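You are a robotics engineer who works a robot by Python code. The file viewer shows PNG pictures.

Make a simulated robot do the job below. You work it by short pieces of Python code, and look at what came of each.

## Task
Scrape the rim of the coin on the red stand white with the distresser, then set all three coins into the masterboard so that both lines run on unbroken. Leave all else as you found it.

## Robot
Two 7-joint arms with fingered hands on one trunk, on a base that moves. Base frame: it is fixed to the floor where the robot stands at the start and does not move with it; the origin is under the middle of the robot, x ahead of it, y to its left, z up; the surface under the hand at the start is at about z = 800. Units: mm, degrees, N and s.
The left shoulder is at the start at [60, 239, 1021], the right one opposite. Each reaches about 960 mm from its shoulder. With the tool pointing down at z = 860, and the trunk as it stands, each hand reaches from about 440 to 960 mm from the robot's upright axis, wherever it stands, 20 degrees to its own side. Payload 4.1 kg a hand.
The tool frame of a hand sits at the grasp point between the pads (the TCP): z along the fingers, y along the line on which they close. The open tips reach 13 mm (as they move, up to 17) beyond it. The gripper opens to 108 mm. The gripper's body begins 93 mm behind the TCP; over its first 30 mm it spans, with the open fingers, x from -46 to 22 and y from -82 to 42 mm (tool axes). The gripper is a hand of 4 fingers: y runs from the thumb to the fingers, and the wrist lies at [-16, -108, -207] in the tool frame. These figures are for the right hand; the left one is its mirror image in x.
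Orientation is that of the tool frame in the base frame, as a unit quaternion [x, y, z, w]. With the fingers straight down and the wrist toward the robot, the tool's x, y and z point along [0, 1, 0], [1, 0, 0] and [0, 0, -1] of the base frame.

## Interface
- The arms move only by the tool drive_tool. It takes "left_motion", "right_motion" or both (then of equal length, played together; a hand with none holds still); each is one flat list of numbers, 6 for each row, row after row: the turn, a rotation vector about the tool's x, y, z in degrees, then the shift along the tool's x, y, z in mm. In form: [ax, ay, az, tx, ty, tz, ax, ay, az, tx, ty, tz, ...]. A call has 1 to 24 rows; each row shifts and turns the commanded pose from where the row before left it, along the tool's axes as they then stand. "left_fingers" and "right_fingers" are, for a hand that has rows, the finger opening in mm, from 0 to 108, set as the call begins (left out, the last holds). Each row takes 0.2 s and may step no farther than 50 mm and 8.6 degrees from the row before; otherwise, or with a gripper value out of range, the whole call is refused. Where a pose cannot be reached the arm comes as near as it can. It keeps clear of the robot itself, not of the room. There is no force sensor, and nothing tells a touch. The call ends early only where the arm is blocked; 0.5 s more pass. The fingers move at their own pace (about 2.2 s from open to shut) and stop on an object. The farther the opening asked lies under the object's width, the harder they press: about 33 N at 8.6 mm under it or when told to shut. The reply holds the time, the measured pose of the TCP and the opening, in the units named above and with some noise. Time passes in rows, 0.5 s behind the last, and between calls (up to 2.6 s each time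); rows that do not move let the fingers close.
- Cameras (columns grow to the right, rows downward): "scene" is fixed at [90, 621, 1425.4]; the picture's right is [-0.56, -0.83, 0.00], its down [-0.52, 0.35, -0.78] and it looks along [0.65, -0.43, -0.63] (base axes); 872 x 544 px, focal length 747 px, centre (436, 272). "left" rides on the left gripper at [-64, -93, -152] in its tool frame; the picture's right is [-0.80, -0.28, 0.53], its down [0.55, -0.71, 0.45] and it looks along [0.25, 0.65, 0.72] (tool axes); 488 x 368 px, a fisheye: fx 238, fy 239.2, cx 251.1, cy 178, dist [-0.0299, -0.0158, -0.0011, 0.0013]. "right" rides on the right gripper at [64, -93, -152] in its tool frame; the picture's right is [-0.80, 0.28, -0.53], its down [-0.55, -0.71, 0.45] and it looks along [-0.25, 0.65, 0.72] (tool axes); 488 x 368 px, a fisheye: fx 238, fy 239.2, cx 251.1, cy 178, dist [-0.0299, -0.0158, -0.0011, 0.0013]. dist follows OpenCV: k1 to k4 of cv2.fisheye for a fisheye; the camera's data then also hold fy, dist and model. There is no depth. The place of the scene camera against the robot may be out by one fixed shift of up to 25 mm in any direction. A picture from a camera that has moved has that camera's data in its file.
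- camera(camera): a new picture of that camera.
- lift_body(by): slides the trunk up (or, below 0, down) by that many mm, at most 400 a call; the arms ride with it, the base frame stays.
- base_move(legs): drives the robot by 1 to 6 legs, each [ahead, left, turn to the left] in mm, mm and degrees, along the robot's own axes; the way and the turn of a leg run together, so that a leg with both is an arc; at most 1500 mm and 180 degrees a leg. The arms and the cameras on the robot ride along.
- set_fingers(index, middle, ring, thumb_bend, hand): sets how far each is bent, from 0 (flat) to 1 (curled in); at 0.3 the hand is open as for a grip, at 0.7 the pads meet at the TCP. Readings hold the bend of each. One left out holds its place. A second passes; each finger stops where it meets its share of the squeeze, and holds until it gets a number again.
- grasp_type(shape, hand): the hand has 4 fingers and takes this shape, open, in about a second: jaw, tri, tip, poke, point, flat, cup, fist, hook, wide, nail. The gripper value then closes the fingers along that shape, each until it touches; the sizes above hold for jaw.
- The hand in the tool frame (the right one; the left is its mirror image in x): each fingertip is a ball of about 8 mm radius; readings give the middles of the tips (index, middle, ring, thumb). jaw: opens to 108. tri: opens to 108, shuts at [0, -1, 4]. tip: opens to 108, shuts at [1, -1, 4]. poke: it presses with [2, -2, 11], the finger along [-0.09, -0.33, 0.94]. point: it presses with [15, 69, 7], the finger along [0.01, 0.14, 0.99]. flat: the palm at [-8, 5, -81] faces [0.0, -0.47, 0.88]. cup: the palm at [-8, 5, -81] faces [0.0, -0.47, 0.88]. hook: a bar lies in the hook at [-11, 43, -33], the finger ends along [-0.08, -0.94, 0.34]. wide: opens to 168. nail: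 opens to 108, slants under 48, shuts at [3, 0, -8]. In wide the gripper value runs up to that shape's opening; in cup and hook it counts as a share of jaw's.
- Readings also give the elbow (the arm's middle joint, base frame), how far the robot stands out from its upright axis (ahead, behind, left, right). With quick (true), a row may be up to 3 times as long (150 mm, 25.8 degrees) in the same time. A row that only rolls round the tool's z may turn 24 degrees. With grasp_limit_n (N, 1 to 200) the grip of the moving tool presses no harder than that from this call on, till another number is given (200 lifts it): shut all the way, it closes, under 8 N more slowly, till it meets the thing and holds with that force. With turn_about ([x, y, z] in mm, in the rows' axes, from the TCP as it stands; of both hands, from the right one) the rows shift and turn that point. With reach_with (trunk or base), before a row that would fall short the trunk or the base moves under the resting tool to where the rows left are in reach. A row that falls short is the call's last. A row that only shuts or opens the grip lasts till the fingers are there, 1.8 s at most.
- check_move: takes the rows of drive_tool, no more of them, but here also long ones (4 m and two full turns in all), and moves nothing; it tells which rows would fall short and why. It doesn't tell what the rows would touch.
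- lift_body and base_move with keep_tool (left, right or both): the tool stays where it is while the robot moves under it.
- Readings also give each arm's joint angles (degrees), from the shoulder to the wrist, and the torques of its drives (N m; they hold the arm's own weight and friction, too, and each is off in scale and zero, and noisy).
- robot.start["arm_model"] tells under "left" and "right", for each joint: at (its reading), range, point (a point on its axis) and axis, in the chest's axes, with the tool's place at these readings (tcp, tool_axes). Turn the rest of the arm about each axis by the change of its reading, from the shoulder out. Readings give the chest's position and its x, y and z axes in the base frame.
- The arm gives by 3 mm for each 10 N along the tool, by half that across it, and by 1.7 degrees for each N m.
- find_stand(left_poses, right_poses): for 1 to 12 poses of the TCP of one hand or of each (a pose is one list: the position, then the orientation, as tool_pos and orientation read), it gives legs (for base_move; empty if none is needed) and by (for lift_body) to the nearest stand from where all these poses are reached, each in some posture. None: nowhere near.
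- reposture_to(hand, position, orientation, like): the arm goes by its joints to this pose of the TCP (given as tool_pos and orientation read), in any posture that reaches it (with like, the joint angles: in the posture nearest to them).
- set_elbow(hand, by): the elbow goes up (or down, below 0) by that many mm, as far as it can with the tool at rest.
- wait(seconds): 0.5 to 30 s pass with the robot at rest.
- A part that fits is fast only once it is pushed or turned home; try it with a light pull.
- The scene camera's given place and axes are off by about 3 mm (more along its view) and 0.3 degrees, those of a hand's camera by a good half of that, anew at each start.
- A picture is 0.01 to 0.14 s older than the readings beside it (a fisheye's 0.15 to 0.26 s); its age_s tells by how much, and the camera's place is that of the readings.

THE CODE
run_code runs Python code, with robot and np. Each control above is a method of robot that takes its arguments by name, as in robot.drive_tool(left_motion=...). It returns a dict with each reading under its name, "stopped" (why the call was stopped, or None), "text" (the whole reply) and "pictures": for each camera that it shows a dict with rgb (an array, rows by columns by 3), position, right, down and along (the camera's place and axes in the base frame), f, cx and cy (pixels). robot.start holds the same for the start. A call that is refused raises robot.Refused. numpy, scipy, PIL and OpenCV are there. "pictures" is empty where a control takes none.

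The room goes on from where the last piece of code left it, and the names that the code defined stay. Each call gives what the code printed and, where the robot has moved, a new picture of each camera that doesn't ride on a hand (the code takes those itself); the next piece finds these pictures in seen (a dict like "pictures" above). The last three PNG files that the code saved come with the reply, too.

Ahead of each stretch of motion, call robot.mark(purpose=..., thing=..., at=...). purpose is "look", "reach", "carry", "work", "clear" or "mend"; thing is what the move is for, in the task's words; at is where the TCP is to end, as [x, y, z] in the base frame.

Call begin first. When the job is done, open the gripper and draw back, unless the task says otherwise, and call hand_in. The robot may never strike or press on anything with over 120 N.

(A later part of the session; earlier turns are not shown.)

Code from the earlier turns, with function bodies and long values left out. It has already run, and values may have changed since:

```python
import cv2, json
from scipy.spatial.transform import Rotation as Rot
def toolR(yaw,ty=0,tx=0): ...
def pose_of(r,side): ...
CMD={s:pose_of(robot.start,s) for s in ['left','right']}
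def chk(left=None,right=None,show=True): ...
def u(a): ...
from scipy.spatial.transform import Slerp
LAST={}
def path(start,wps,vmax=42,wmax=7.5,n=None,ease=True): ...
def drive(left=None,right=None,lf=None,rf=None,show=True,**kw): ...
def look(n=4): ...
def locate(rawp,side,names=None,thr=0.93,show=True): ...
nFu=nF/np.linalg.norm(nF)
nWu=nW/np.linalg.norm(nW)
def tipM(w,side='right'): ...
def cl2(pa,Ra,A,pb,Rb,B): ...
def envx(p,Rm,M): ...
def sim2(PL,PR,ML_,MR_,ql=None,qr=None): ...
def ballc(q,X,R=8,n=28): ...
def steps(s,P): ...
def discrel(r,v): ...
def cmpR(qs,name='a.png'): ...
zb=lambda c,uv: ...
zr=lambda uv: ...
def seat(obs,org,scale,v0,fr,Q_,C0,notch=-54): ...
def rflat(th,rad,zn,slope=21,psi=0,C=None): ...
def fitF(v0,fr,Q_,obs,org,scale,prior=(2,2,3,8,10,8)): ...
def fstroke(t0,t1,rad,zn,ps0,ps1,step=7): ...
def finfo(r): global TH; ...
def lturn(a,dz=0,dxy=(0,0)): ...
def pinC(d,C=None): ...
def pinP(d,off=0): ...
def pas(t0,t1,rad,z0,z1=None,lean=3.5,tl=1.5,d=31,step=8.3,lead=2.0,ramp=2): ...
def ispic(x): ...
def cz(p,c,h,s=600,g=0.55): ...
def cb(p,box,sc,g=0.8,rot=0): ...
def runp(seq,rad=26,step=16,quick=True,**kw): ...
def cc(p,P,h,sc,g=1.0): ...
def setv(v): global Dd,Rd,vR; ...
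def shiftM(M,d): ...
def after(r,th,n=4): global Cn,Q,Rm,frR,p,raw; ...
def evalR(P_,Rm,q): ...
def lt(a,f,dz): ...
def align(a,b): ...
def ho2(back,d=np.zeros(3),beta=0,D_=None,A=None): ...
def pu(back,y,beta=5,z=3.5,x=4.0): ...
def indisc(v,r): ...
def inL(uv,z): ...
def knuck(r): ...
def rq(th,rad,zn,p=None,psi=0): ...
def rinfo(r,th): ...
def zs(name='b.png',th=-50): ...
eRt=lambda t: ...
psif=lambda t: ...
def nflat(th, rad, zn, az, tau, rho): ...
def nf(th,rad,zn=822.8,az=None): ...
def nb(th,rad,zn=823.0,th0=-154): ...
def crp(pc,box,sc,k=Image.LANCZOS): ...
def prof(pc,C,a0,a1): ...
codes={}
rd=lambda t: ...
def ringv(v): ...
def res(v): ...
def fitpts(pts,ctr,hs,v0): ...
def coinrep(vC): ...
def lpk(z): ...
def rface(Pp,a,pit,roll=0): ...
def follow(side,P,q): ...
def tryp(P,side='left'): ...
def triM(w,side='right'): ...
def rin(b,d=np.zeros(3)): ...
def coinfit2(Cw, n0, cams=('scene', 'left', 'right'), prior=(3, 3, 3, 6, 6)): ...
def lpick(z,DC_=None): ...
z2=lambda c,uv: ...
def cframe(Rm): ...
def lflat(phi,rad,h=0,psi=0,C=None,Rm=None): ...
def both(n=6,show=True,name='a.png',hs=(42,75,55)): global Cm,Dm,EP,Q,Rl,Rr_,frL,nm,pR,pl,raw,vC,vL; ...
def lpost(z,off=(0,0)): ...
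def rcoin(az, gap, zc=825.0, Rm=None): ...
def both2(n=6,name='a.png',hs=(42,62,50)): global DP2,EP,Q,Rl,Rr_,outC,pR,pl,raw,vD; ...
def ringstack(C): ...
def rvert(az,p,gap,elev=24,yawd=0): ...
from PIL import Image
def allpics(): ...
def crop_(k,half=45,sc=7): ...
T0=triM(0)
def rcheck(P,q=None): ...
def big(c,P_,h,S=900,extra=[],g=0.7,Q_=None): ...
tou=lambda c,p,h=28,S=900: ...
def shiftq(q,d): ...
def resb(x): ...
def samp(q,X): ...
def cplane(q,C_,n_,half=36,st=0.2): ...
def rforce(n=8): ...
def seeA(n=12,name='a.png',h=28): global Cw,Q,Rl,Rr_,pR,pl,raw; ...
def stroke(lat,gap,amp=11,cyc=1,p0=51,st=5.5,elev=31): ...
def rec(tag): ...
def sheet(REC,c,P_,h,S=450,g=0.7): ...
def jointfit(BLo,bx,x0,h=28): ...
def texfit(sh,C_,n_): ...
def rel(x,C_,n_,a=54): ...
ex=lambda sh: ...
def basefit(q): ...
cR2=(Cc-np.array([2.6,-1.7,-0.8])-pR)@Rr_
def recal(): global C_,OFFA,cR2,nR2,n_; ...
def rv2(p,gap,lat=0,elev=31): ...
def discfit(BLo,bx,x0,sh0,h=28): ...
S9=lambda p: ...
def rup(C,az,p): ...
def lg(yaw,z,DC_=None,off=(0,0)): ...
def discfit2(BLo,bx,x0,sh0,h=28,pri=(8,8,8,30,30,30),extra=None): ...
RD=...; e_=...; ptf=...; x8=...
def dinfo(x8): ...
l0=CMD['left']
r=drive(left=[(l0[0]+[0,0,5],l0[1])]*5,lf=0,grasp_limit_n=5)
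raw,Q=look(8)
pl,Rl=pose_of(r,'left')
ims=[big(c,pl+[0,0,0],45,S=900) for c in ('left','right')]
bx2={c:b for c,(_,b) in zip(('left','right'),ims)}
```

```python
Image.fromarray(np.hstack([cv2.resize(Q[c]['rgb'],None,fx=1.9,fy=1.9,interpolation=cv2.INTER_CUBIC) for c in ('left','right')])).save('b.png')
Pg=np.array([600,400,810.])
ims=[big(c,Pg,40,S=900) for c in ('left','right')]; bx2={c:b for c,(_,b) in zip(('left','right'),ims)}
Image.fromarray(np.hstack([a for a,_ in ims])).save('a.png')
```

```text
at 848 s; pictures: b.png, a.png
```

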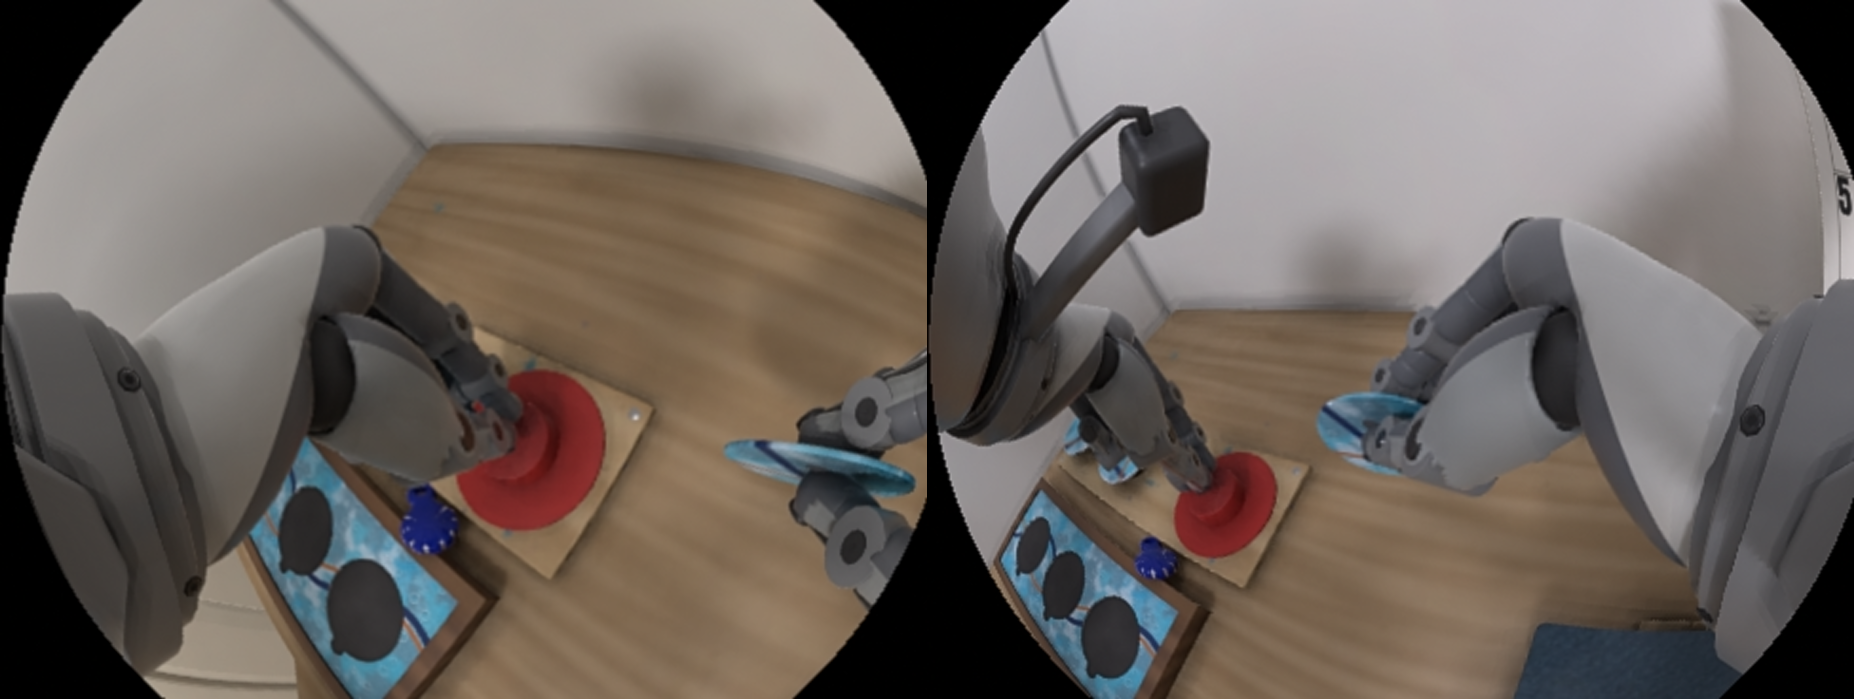

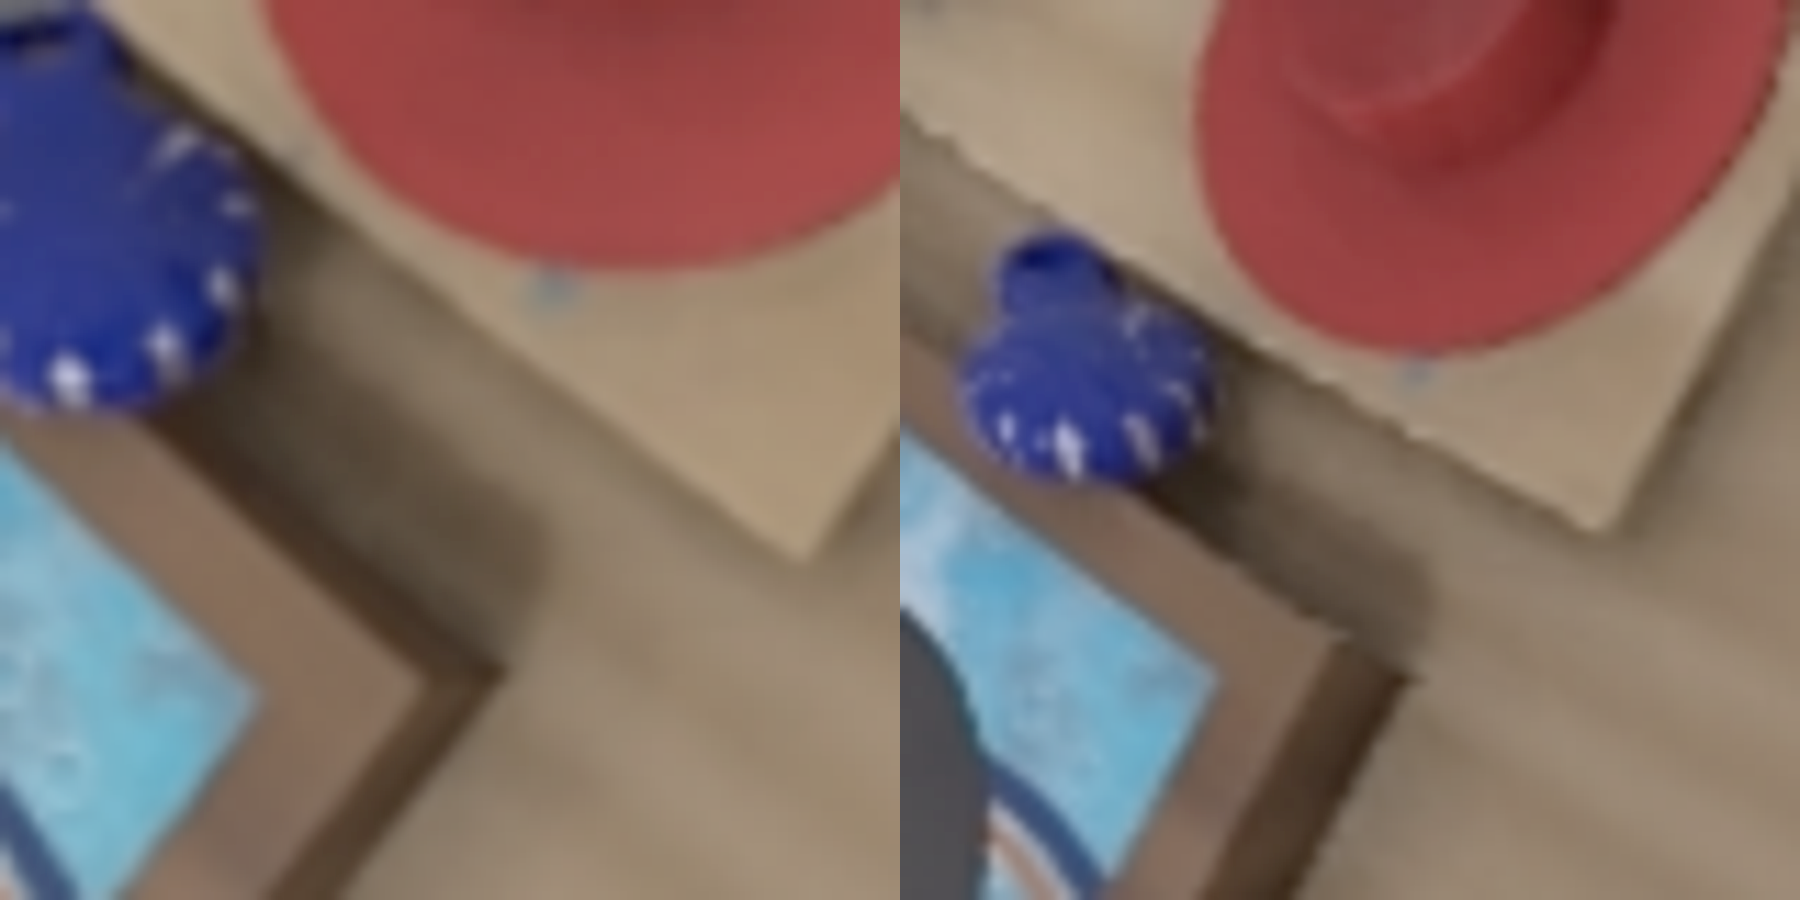

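```python
raw,Q=look(16); Pg=np.array([603,430,812.])
Qs=dict(Q)
for c in ('left','right'): Q[c]=locate(raw[c],c)
ims=[big(c,Pg,26,S=900) for c in ('left','right')]; bx2={c:b for c,(_,b) in zip(('left','right'),ims)}
Image.fromarray(np.hstack([a for a,_ in ims])).save('a.png')
for k in range(196,215): 
    if 'mend' in codes[k]: print('####',k); print(codes[k][:600])
print([k for k in codes if "'mend'" in codes[k] or '"mend"' in codes[k]])
```

```text
left n 8 rms 0.17 corr [ 0.9  0.5 -1.4 -0.2 -0.1  0.1]
right n 6 rms 0.22 corr [ 1.3 -0.3  0.3  0.1  0.1 -0. ]
#### 214

robot.mark(purpose='mend',thing='coin on the red stand',at=CMD['left'][0].round(1).tolist())
r=drive(left=[CMD['left']]*4,lf=74)
raw,Q=look(3)
for c in ('left','right'): Q[c]=locate(raw[c],c,show=False)
pT,RT=tool_of(Q['left'],'left'); v=coinfit(np.array([656,408,823.5]),cams=('scene','left')); print('in left frame',RT.T@(v[:3]-[0,0,1]-pT)); pinchview(v)

[22, 50, 61, 105, 128, 130, 134, 136, 177, 181, 183, 187, 214, 227, 256, 261, 268, 274, 350, 425, 455, 463]
at 848 s; pictures: a.png
```

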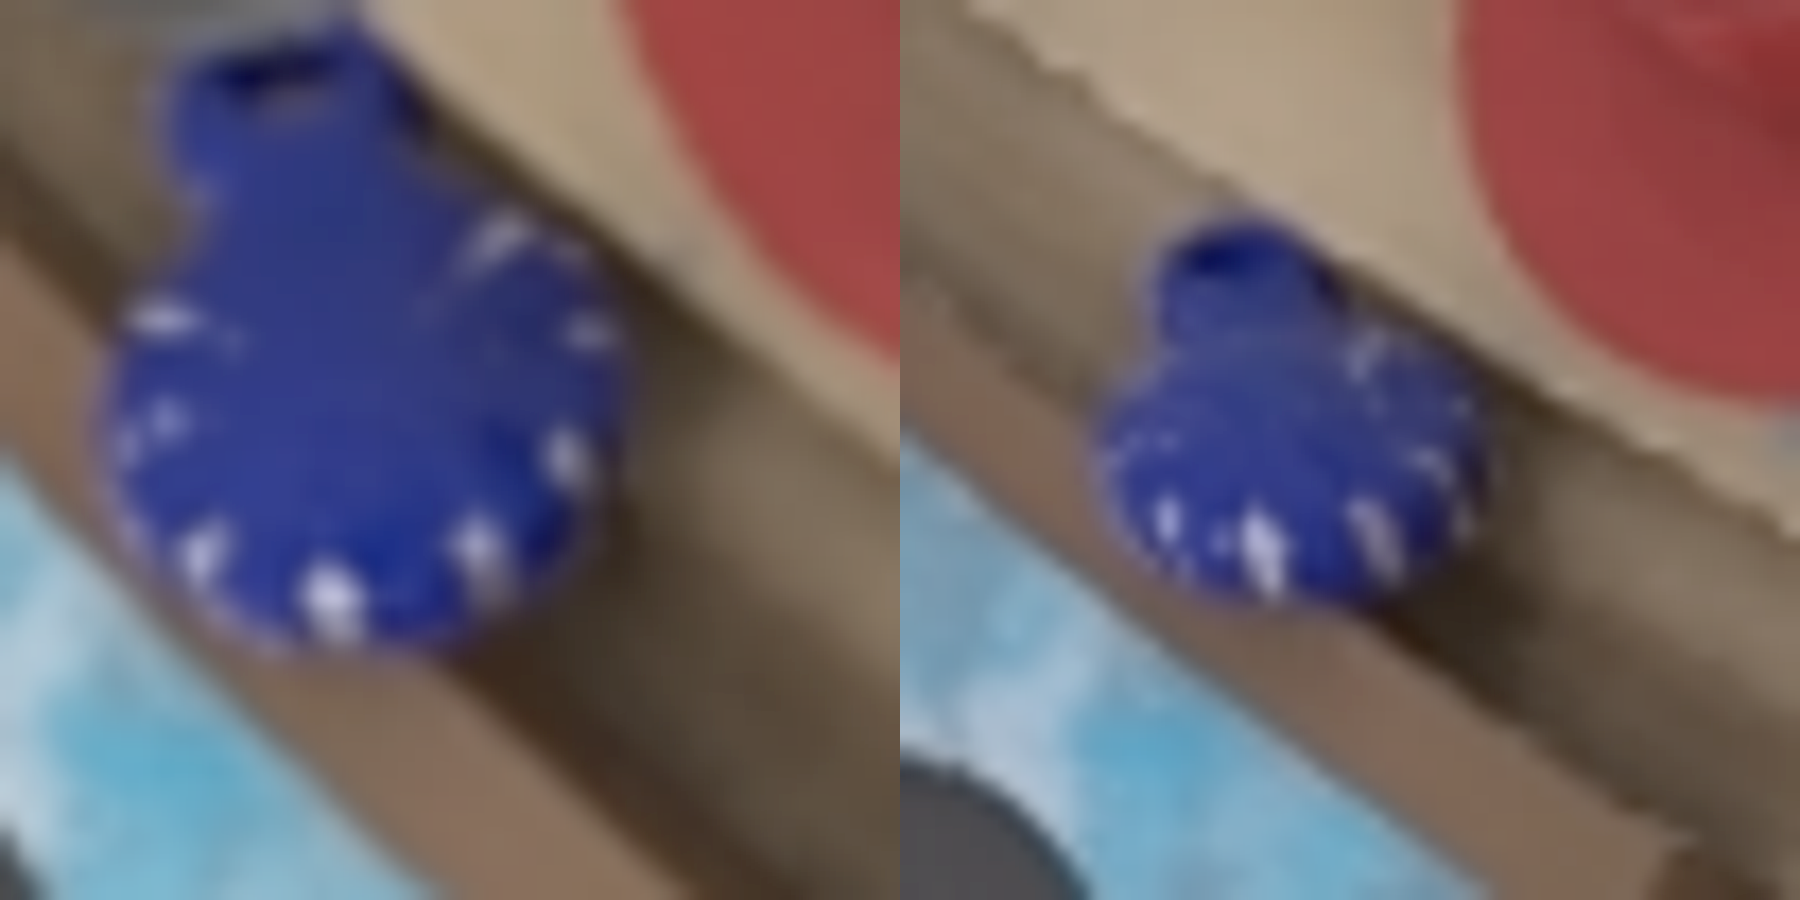

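```python
x9,e_,ptf,RD=discfit2({'left':{126:(503,237),90:(588,330),54:(565,455),18:(478,545),-18:(330,595),-54:(203,555),-90:(167,418),-126:(165,318),'hole':(285,80)},'right':{90:(565,405),54:(535,465),18:(468,520),-18:(362,538),-54:(268,520),'hole':(335,255)}},bx2,np.array([598,430,815,-135,-20,0]),np.array([0,0,0.]),h=26)
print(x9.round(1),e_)
for nm,X in (('centre',x9[:3]),('nose',ptf(x9,0,14.7,0)),('+90',ptf(x9,90,14.7,0)),('-90',ptf(x9,-90,14.7,0)),('ring',ptf(x9,180,24.7,0)),('ring end',ptf(x9,180,32,0))): print(nm,X.round(1),'F %.1f t %.1f'%(X@nFu,X@nWu))
print('normal',RD(x9)[:,2].round(2))
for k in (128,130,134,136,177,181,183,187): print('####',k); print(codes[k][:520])
```

```text
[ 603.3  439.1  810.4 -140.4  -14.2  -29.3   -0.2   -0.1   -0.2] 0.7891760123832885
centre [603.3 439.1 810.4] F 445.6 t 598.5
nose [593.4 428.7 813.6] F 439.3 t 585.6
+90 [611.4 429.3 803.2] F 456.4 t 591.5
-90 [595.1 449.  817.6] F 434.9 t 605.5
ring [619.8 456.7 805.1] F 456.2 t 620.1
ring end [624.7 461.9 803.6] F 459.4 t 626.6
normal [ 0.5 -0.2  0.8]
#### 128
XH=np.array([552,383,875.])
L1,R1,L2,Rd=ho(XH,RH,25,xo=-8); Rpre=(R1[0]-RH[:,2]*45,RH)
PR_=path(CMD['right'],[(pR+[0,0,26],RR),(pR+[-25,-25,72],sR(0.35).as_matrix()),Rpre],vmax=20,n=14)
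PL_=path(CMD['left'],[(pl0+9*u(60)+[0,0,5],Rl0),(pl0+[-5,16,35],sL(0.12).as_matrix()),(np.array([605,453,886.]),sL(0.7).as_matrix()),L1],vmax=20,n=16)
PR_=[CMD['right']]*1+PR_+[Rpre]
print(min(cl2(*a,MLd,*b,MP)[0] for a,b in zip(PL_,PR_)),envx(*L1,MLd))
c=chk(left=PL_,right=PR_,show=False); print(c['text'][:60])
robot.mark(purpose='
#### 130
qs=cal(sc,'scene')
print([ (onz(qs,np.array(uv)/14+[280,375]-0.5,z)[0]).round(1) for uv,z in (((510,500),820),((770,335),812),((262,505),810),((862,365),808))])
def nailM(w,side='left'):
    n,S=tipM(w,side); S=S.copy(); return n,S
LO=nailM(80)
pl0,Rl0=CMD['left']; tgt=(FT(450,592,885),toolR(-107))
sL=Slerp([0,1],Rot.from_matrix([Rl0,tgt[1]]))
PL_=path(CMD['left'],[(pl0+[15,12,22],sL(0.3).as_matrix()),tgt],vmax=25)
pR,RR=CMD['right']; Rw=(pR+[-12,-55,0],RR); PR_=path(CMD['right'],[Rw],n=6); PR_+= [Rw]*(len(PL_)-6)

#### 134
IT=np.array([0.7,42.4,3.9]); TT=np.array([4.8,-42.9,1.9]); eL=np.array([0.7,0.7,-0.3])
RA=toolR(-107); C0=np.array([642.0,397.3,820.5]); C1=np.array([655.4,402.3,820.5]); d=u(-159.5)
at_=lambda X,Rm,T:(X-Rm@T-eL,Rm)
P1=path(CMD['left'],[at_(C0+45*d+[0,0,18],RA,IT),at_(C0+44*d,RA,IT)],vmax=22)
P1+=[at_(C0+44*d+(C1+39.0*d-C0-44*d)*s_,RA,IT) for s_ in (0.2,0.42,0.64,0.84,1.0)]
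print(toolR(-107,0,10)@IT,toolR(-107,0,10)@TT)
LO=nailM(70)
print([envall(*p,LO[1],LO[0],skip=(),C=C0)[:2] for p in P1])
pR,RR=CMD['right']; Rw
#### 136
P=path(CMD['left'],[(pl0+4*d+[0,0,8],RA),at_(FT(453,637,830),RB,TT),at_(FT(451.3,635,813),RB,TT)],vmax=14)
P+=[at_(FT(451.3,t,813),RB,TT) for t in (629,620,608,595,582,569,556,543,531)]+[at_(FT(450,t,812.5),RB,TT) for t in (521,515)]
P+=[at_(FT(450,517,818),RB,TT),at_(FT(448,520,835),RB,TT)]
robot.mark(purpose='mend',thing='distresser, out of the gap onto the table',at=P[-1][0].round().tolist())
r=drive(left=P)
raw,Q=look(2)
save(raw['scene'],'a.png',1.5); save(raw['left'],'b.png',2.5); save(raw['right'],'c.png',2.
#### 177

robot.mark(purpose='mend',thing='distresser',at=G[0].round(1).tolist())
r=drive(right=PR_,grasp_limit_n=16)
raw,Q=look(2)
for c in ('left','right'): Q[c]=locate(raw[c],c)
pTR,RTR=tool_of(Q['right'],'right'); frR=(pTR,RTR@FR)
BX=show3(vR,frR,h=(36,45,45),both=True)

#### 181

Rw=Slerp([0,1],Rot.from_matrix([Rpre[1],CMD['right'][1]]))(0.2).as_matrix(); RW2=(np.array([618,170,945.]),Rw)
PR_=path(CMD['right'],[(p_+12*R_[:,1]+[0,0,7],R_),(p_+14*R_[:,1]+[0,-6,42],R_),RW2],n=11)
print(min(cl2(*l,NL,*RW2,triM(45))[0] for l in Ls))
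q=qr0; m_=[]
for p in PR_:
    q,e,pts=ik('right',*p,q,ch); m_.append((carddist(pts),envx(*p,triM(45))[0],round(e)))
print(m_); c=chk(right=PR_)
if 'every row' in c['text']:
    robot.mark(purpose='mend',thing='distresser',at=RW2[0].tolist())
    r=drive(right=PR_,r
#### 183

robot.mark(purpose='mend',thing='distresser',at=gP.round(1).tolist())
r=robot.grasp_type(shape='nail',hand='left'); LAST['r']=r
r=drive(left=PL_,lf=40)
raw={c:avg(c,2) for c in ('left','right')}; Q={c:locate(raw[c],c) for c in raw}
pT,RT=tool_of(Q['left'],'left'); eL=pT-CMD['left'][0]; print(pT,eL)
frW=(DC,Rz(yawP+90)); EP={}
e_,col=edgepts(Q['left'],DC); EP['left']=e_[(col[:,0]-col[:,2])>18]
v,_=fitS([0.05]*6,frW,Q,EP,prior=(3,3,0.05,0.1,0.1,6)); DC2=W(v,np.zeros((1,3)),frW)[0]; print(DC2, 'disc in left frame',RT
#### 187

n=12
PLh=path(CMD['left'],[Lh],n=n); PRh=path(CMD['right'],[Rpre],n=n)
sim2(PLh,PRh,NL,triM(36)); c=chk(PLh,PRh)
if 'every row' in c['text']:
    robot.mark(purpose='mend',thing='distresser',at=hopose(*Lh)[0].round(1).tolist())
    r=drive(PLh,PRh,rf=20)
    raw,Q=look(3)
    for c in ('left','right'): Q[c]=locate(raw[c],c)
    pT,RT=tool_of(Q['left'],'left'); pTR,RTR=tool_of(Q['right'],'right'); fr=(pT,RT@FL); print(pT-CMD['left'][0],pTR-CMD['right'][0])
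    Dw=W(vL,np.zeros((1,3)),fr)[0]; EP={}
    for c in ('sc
at 848 s; pictures: none, as the robot has not moved
```

```python
YW=-42; cL=np.array([1.3,-0.8,3.8]); CH=np.array([655,402,866.]); RH=toolR(YW,-18,-1.3); nH=-toolR(YW,-18,0)[:,2]
def lho(b,d=np.zeros(3)): return CH+d-RH@(cL+[0,0,b])-np.array([0.8,-0.2,1.0]),RH
def rho(b,az=48,d=np.zeros(3)):
    Z=np.array([0,0,1.]); e1=Z-(Z@nR2)*nR2; e1/=np.linalg.norm(e1); Rc=np.stack([e1,np.cross(nR2,e1),nR2],1)
    f1=u(az)-(u(az)@nH)*nH; f1/=np.linalg.norm(f1); Rm=np.stack([f1,np.cross(nH,f1),nH],1)@Rc.T
    return CH+d-b*Rm[:,2]-Rm@cR2-np.array([-1.8,0.8,0.9]),Rm
print(nH,cR2,nR2,rho(0)[1][:,2])
l0=CMD['left']; sL=Slerp([0,1],Rot.from_matrix([l0[1],RH]))
PLs=path(l0,[(l0[0]+[3,6,22],sL(0.2).as_matrix()),lho(34)],n=16)
c0=CMD['right']; sR=Slerp([0,1],Rot.from_matrix([c0[1],rho(0)[1]]))
PRs=path(c0,[(np.array([618,290,884.]),sR(0.6).as_matrix()),rho(75)],n=16)
print(steps('left',PLs),steps('right',PRs)); _=sim2(PLs[1::2],PRs[1::2],triM(0,'left'),T0); _=chk(left=PLs,right=PRs)
for b in (75,40,0): print(b,cl2(*lho(34),tipM(108,'left'),*rho(b),T0),cl2(*lho(34),tipM(76,'left'),*rho(b),T0),cl2(*lho(0),tipM(62,'left'),*rho(b),triM(24)),envx(*rho(b),triM(24)))
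```

```text
[0.2 0.2 1. ] [-1.1 -3.   8.3] [-0.  -1.  -0.1] [ 0.6  0.7 -0.4]
(np.float64(5.9), np.float64(8.3)) (np.float64(7.8), np.float64(11.7))
0 e 0 0 m 26 18 hh 66.6 wrist cam env 14.8 coinR 33.7 album card 170 tab 258 wall 193 arms 245
1 e 0 0 m 26 25 hh 72.6 cam cam env 28.0 coinR 26.7 album card 190 tab 258 wall 175 arms 264
2 e 0 0 m 26 27 hh 88.8 cam cam env 37.6 coinR 22.5 album card 193 tab 268 wall 163 arms 280
3 e 0 0 m 28 30 hh 103.7 index thumb env 46.5 coinR 21.3 album card 188 tab 275 wall 158 arms 294
4 e 0 0 m 32 33 hh 95.4 index thumb env 54.2 coinR 23.3 album card 181 tab 280 wall 158 arms 308
5 e 0 0 m 38 37 hh 82.1 index thumb env 59.9 coinR 34.5 album card 173 tab 281 wall 152 arms 318
6 e 0 0 m 39 41 hh 65.1 index thumb env 63.1 coinR 49.6 album card 165 tab 279 wall 141 arms 322
7 e 0 0 m 34 44 hh 55.4 index thumb env 63.6 coinR 58.7 album card 161 tab 276 wall 139 arms 324
every row is in reach
left fingertips at the last pose, as now bent (base frame): [[660.0, 398.0, 901.0], [670.0, 412.0, 896.0], [687.0, 450.0, 959.0], [657.0, 410.0, 900.0]]
right fingertips at the last pose, as now bent (base frame): [[612.0, 340.0, 893.0], [597.0, 352.0, 892.0], [541.0, 316.0, 932.0], [608.0, 348.0, 904.0]]
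75 (np.float64(81.1), 'index', 'thumb') (np.float64(72.8), 'index', 'thumb') (np.float64(67.9), 'index', 'thumb') (np.float64(54.7), 'album', 'index')
40 (np.float64(58.4), 'index', 'thumb') (np.float64(47.0), 'index', 'thumb') (np.float64(36.0), 'curl', 'thumb') (np.float64(33.9), 'coinR', 'index')
0 (np.float64(35.3), 'curl', 'thumb') (np.float64(25.8), 'index', 'thumb') (np.float64(4.4), 'curl', 'thumb') (np.float64(11.4), 'coinR', 'index')
at 848 s; pictures: scene
```

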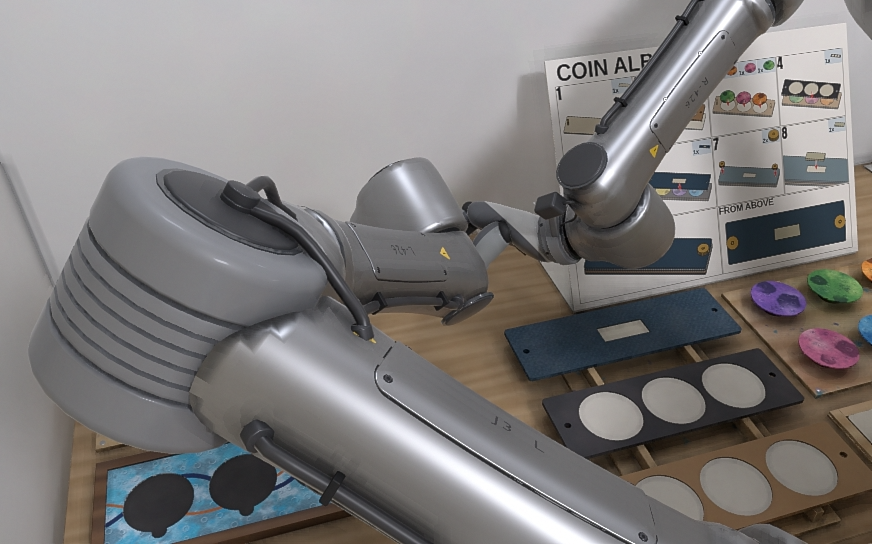

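```python
robot.mark(purpose='carry',thing='coin from the red stand, back to its stand',at=rho(0)[0].round().tolist())
r=drive(left=PLs,right=PRs,show=False)
r=robot.grasp_type(shape='tip',hand='left'); LAST['r']=r
PRs=path(CMD['right'],[rho(0)],n=8); PLs=[lho(b) for b in (34,34,34,33,31,28,24,22)]
r=drive(left=PLs,right=PRs,lf=80)
raw,Q=look(10); pl,Rl=pose_of(r,'left'); pR,Rr_=pose_of(r,'right'); Cw=pR+Rr_@cR2
def coinL(cams=('left',)):
    C_,n_,v_=coinfit2(Cw,Rr_@nR2,cams,prior=(3,3,3,6,6)); print(cams,'in left',((C_-pl)@Rl).round(1),(n_@Rl*100).round(),'in right',((C_-pR)@Rr_).round(1)); return C_,n_
for cams in (('left',),('right',),('scene',),('left','right','scene')):
    try: C_,n_=coinL(cams)
    except Exception as e: print(cams,e)
Image.fromarray(np.hstack([big(c,Cw,h_,600)[0] for c,h_ in (('scene',50),('left',70),('right',70))])).save('a.png')
```

```text
t 855.1 stopped None chest [41.3, 136.7, 1013.6]
left [660.  406.6 890.5] err [ 1.1 -0.5  0.6] rot [-0.3 -0.2 -0.2] w 77.4 tips [[-0.5, 46.9, 4.0], [10.5, -4.1, -50.3], [27.4, -6.6, -60.3], [4.7, -48.3, 2.2]] bend [0.4, 0.93, 0.95, 0.41] 
   q [94.2, 62.9, -85.2, 95.6, 127.3, -47.1, -7.7] tau [23.34, 6.33, 12.42, -2.7, -0.42, 0.57, 0.1]
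right [648.8 395.4 865.4] err [-2.9  1.4 -0.4] rot [-0.2  0.1  0.1] w 0.0 tips [[10.3, 3.1, 3.3], [-9.3, 4.9, 4.0], [-27.1, -3.6, -71.3], [0.5, -8.9, 3.1]] bend [0.7, 0.71, 1.0, 0.7] 
   q [101.8, 30.6, -88.2, 86.3, -93.1, 56.7, 45.5] tau [30.85, 6.32, 6.82, -1.54, 0.46, -0.71, -0.09]
coin [653.6 402.9 864.3] n [0.2 0.3 0.9] [51] 0.1
('left',) in left [ 1.4 -3.  27. ] [   3.   -4. -100.] in right [-1.5 -2.7  8.4]
coin [652.5 402.8 863. ] n [0.2 0.3 0.9] [49] 0.09
('right',) in left [ 1.1 -3.9 28.4] [  -0.   -3. -100.] in right [-2.3 -1.2  8.2]
coin [654.2 402.9 863.8] n [0.2 0.3 0.9] [25] 0.08
('scene',) in left [ 1.9 -2.6 27.4] [   4.    2. -100.] in right [-1.1 -2.4  8.9]
coin [653.3 402.9 863.2] n [0.2 0.3 0.9] [32, 50, 29] 0.32
('left', 'right', 'scene') in left [ 1.6 -3.3 28.1] [   3.   -2. -100.] in right [-1.7 -1.6  8.7]
at 855 s; pictures: scene, a.png
```

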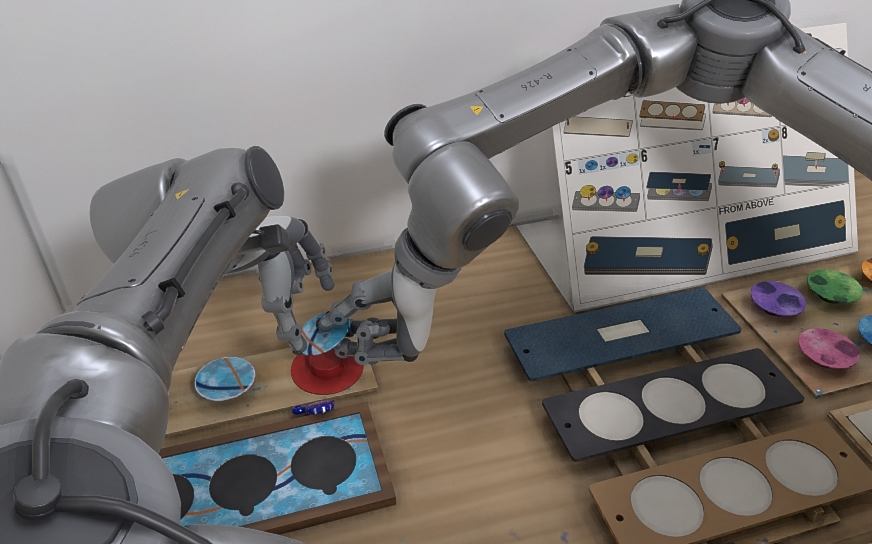

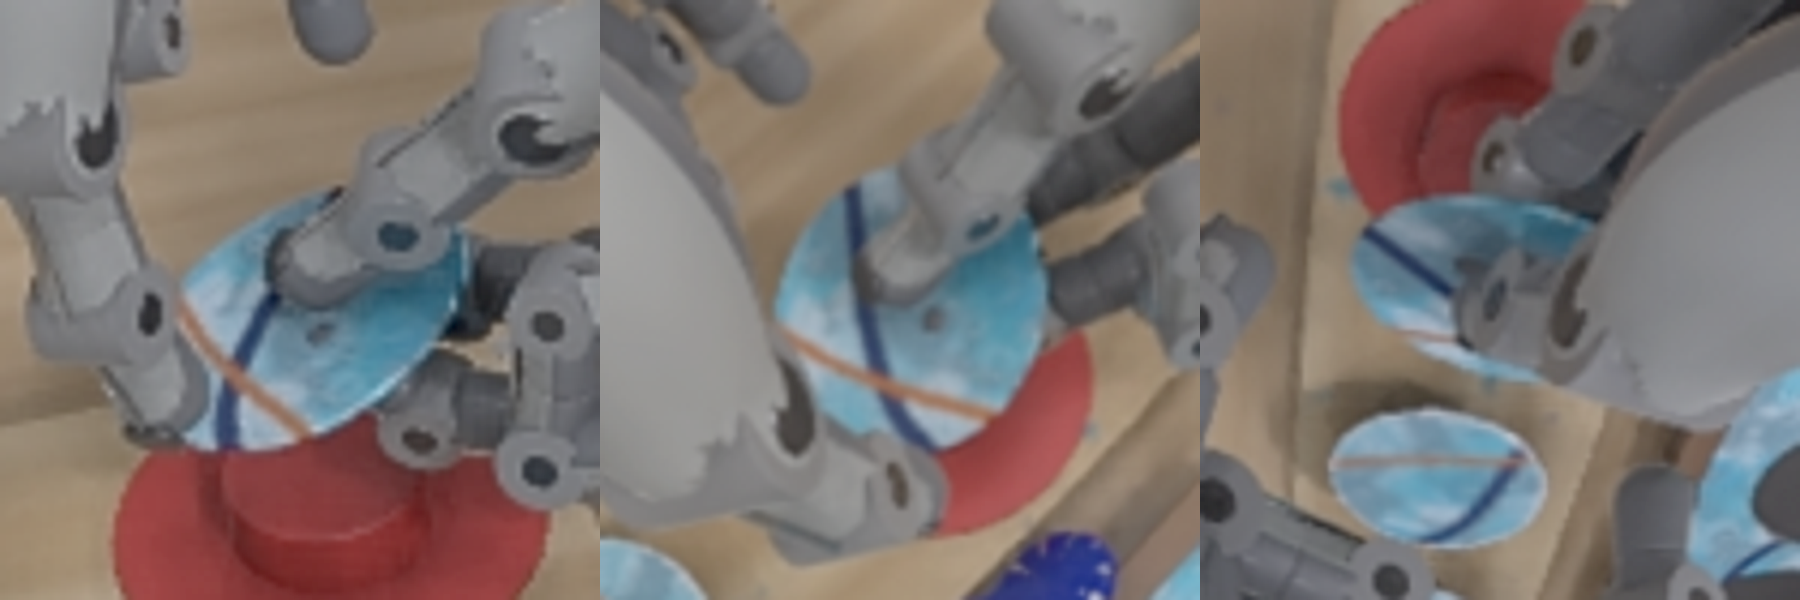

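```python
l0=CMD['left']; robot.mark(purpose='reach',thing='coin from the red stand',at=(l0[0]+l0[1]@[0.2,-2.2,23.6]).round().tolist())
P=[(l0[0]+l0[1]@np.array([0.2*f,-2.2*f,z]),l0[1]) for f,z in ((0.5,5),(1,12),(1,18),(1,22),(1,23.8))]
r=drive(left=P,lf=73,grasp_limit_n=4)
raw,Q=look(10); pl,Rl=pose_of(r,'left'); pR,Rr_=pose_of(r,'right'); Cw=pR+Rr_@cR2
for cams in (('left',),('right',),('scene',),('left','right','scene')):
    try: C_,n_=coinL(cams)
    except Exception as e: print(cams,e)
def tipview(C_,n_):
    tf=np.array(LAST['r']['left_fingertips']); e1=np.cross(n_,[1.,0,0]); e1/=np.linalg.norm(e1); e2=np.cross(n_,e1)
    ring=np.array([C_+0.8*n_+31.75*(np.cos(a)*e1+np.sin(a)*e2) for a in np.arange(0,6.28,0.15)])
    Image.fromarray(np.hstack([big(c,C_,h_,600,extra=[(ring,(0,255,0)),(ballc(Q[c],pl+Rl@tf[0],6.8),(255,255,0)),(ballc(Q[c],pl+Rl@tf[3],8),(255,255,0))])[0] for c,h_ in (('scene',50),('left',70),('right',70))])).save('a.png')
tipview(C_,n_)
```

```text
t 856.6 stopped None chest [41.5, 137.7, 1012.5]
left [653.8 403.7 866.5] err [ 1.   0.9 -0.7] rot [-0.3 -0.2 -0.2] w 73.2 tips [[-0.5, 44.8, 5.5], [10.5, -4.1, -50.3], [27.4, -6.6, -60.3], [4.6, -43.9, 2.7]] bend [0.43, 0.93, 0.95, 0.43] 
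   q [93.6, 63.1, -87.4, 97.9, 126.4, -43.8, -7.5] tau [23.58, 5.86, 12.73, -2.02, -0.25, 0.62, 0.06]
coin [654.  402.6 861.7] n [0.2 0.3 0.9] [32] 0.1
('left',) in left [0.8 0.7 4.8] [   2.   -6. -100.] in right [-0.9 -0.3  9.6]
coin [651.9 401.7 864.5] n [0.2 0.3 0.9] [51] 0.11
('right',) in left [-2.  -0.2  2.8] [   0.   -4. -100.] in right [-1.9 -1.9  6.6]
coin [653.8 402.9 864.1] n [0.2 0.3 0.9] [22] 0.18
('scene',) in left [0.2 0.5 2.5] [   5.    3. -100.] in right [-1.2 -2.5  8.7]
coin [652.9 403.  863.3] n [0.2 0.3 0.9] [33, 48, 22] 0.27
('left', 'right', 'scene') in left [-0.1 -0.3  3.4] [   2.   -2. -100.] in right [-2.  -1.5  8.5]
at 857 s; pictures: scene, a.png
```

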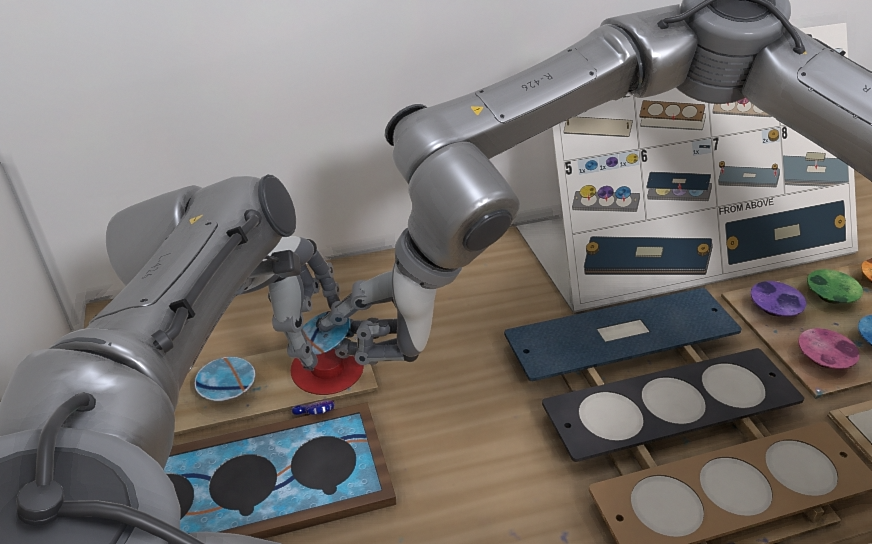

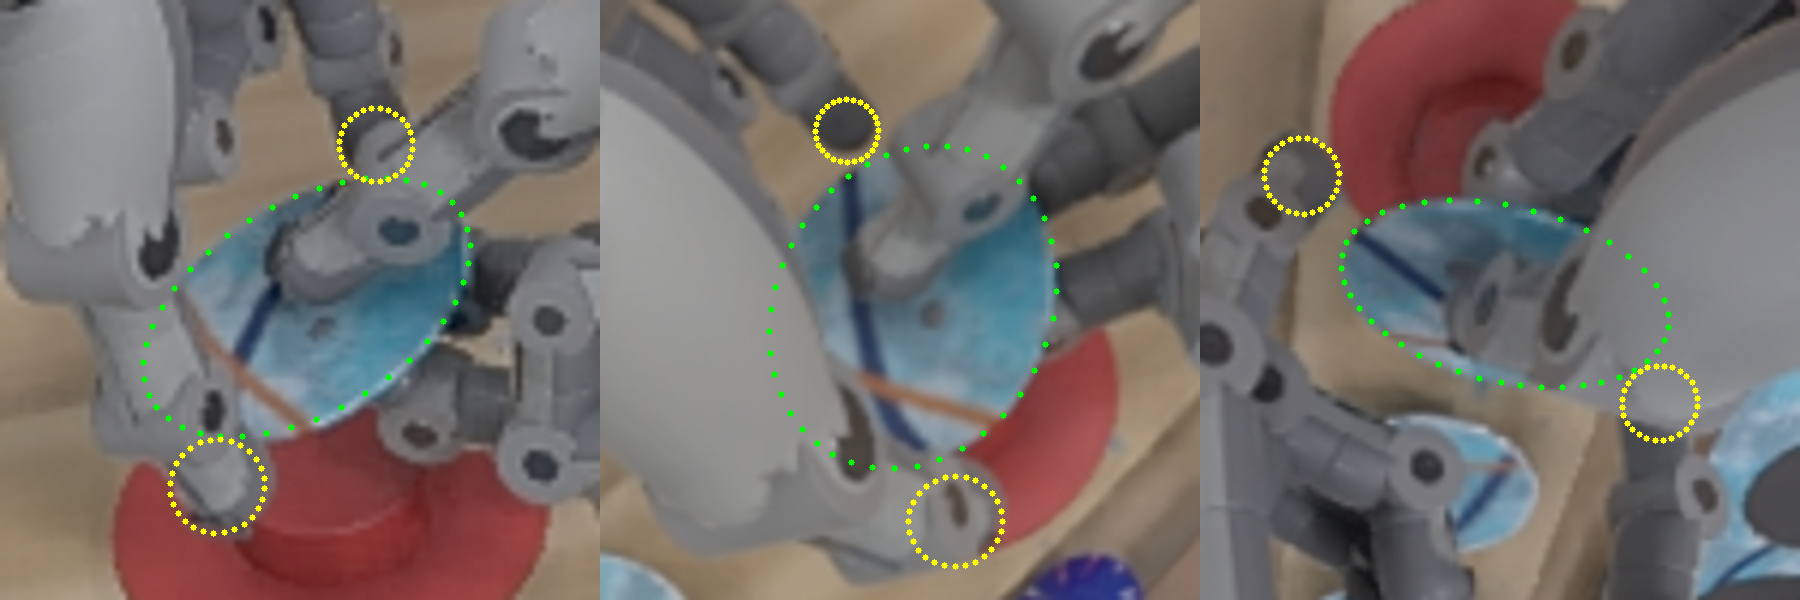

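```python
l0=CMD['left']; l1=(l0[0]+l0[1]@np.array([-1.3,0.7,-0.2]),l0[1])
r=drive(left=[l1]*2,show=False)
r=drive(left=[l1]*6,lf=55,grasp_limit_n=4)
raw,Q=look(8); pl,Rl=pose_of(r,'left'); pR,Rr_=pose_of(r,'right'); Cw=pR+Rr_@cR2
C_,n_=coinL(('left',)); C_,n_=coinL(('left','right','scene')); tipview(C_,n_)
```

```text
t 860.0 stopped None chest [41.5, 137.7, 1012.5]
left [653.7 400.9 868.6] err [ 1.1 -0.6  0.8] rot [-0.3 -0.2 -0.2] w 60.9 tips [[-0.7, 35.1, 4.7], [9.2, -4.2, -58.6], [27.5, -5.5, -67.5], [4.4, -39.4, 3.2]] bend [0.49, 0.98, 1.0, 0.44] 
   q [93.7, 63.1, -87.5, 98.1, 126.3, -43.7, -7.2] tau [23.45, 6.0, 12.87, -2.35, -0.43, 0.86, 0.1]
coin [652.6 403.5 863.3] n [0.2 0.3 0.9] [21] 0.07
('left',) in left [ 2.8 -2.6  4.6] [   5.   -8. -100.] in right [-2.7 -1.7  8.8]
coin [652.9 402.8 862.6] n [0.1 0.3 0.9] [23, 33, 21] 0.17
('left', 'right', 'scene') in left [ 2.7 -2.   5.4] [   1.   -6. -100.] in right [-2.  -0.9  8.8]
at 860 s; pictures: scene, a.png
```

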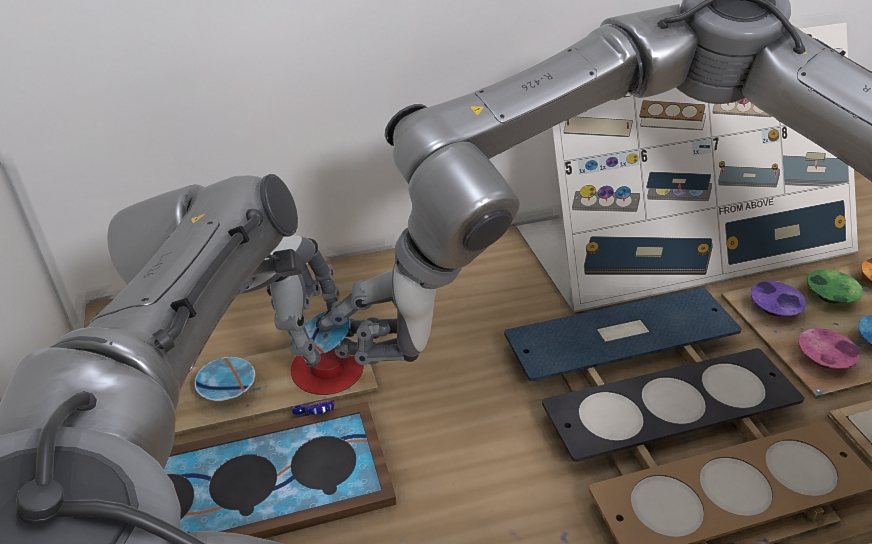

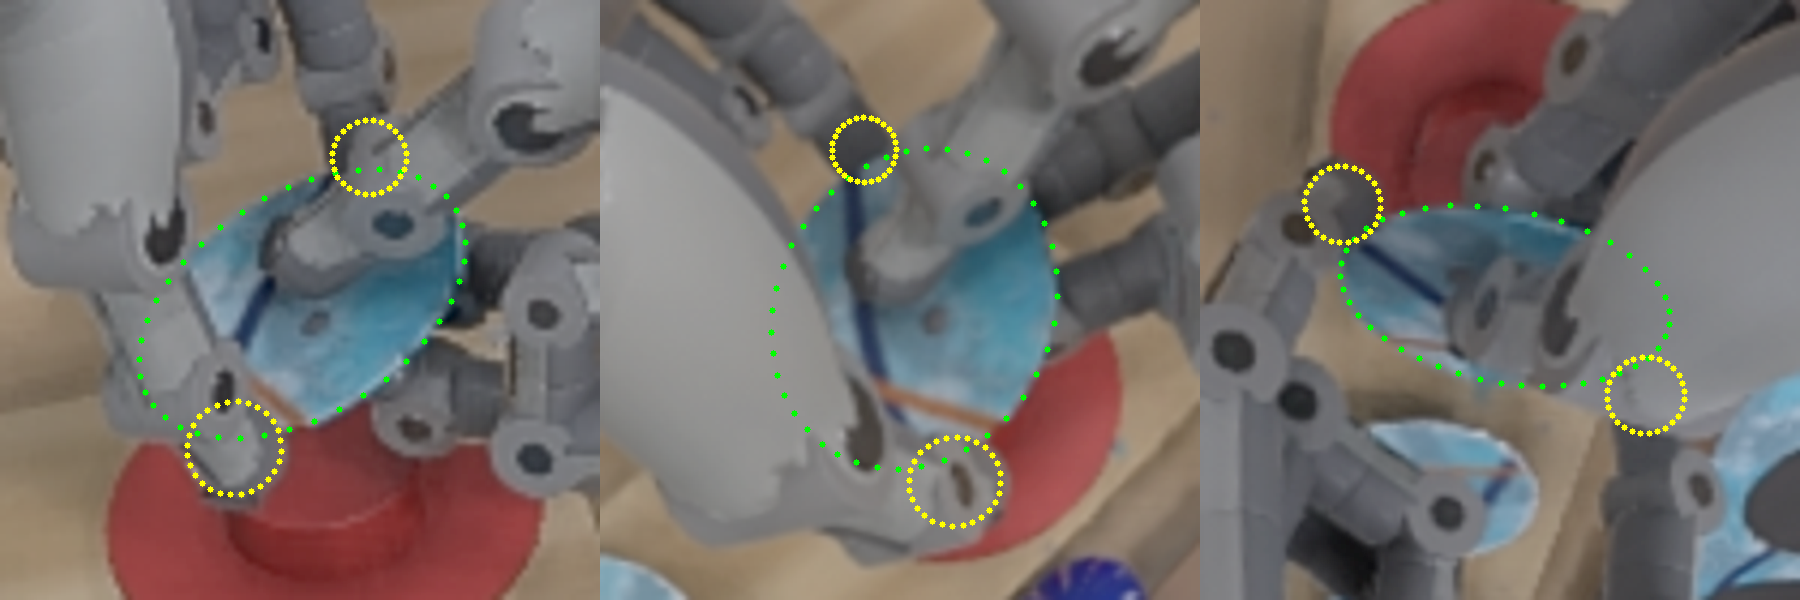

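```python
l0=CMD['left']; Rn=l0[1]@Rot.from_euler('x',-1.2,degrees=True).as_matrix(); print(Rn.T@l0[1]@np.array([0,-38,3.]))
l1=(l0[0]+l0[1]@np.array([0.4,-0.4,1.2]),Rn)
r=drive(left=[l0,l0,l1,l1],lf=68,grasp_limit_n=4,show=False)
r=drive(left=[l1]*5,lf=55,grasp_limit_n=4)
raw,Q=look(12); pl,Rl=pose_of(r,'left'); pR,Rr_=pose_of(r,'right'); Cw=pR+Rr_@cR2
C_,n_=coinL(('left',)); C_,n_=coinL(('left','right','scene')); tipview(C_,n_)
```

```text
[  0.  -38.1   2.2]
t 864.2 stopped None chest [41.5, 137.7, 1012.5]
left [653.  400.8 867.5] err [ 0.7 -1.   1. ] rot [-0.2 -0.2 -0. ] w 60.6 tips [[0.2, 33.4, 4.8], [9.3, -4.6, -58.8], [26.8, -5.0, -67.1], [3.2, -41.2, 2.8]] bend [0.5, 0.98, 1.0, 0.44] 
   q [93.3, 63.5, -87.5, 98.8, 125.9, -42.2, -7.0] tau [23.74, 6.63, 12.74, -2.41, -0.45, 0.75, -0.05]
coin [654.1 405.2 864.7] n [0.2 0.3 0.9] [23] 0.09
('left',) in left [ 4.6 -2.2  1.3] [   5.   -3. -100.] in right [-2.8 -3.7 10.2]
coin [653.9 403.1 863.2] n [0.2 0.3 0.9] [15, 33, 19] 0.29
('left', 'right', 'scene') in left [ 3.6 -1.   3.3] [   5.    1. -100.] in right [-1.5 -1.7  9.4]
at 864 s; pictures: scene, a.png
```

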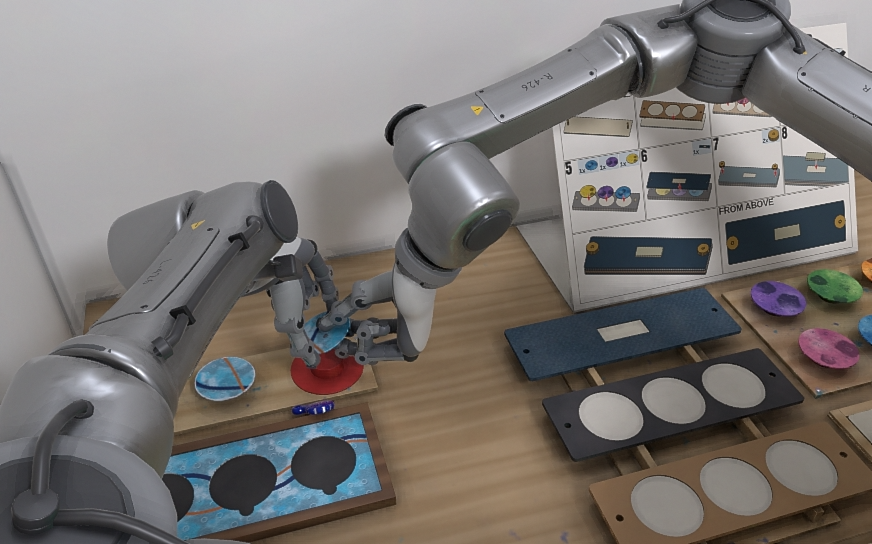

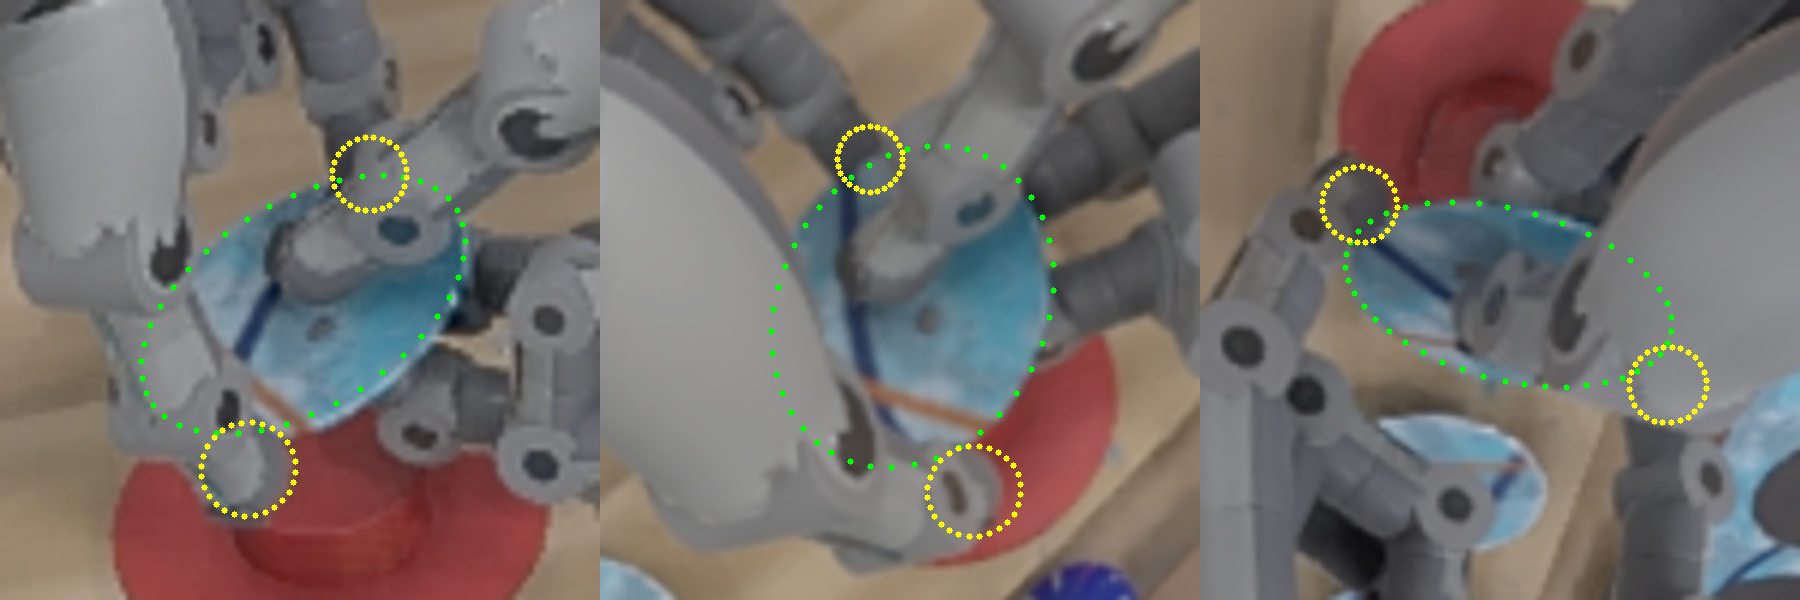

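```python
c0=CMD['right']; robot.mark(purpose='clear',thing='coin from the red stand',at=(c0[0]-75*c0[1][:,2]).round().tolist())
r=drive(right=[c0]*3,rf=14,grasp_limit_n=14); print(r['left_gripper_width'],r['left_fingertips'])
raw,Q=look(6); pl,Rl=pose_of(r,'left'); pR,Rr_=pose_of(r,'right'); Cw=pR+Rr_@cR2
C_,n_=coinL(('left','right','scene')); tipview(C_,n_)
tp=(pR+np.array(r['right_fingertips'])[[0,1,3]]@Rr_.T-C_)@n_; print('right tips off the coin plane',tp.round(1))
```

```text
t 865.9 stopped None chest [41.5, 137.7, 1012.5]
right [648.7 395.4 865.5] err [-3.   1.4 -0.3] rot [-0.2  0.1  0.3] w 12.9 tips [[10.4, 13.7, 4.0], [-9.2, 14.7, 3.6], [-27.1, -7.2, -59.7], [0.0, -15.0, 3.0]] bend [0.65, 0.65, 0.95, 0.65] 
   q [101.9, 30.7, -88.1, 86.3, -93.1, 56.7, 45.5] tau [31.15, 6.06, 7.05, -1.9, 0.41, -0.53, -0.03]
55.1 [[-0.1, 35.0, 3.8], [9.5, -3.8, -51.3], [27.6, -8.1, -59.9], [3.3, -35.0, 3.5]]
coin [653.4 402.1 864.8] n [0.2 0.2 0.9] [2] 0.4
('left', 'right', 'scene') in left [ 2.1 -0.8  2.4] [  -1.    4. -100.] in right [-1.  -2.8  7.7]
right tips off the coin plane [-16.2 -16.5  12.7]
at 866 s; pictures: scene, a.png
```

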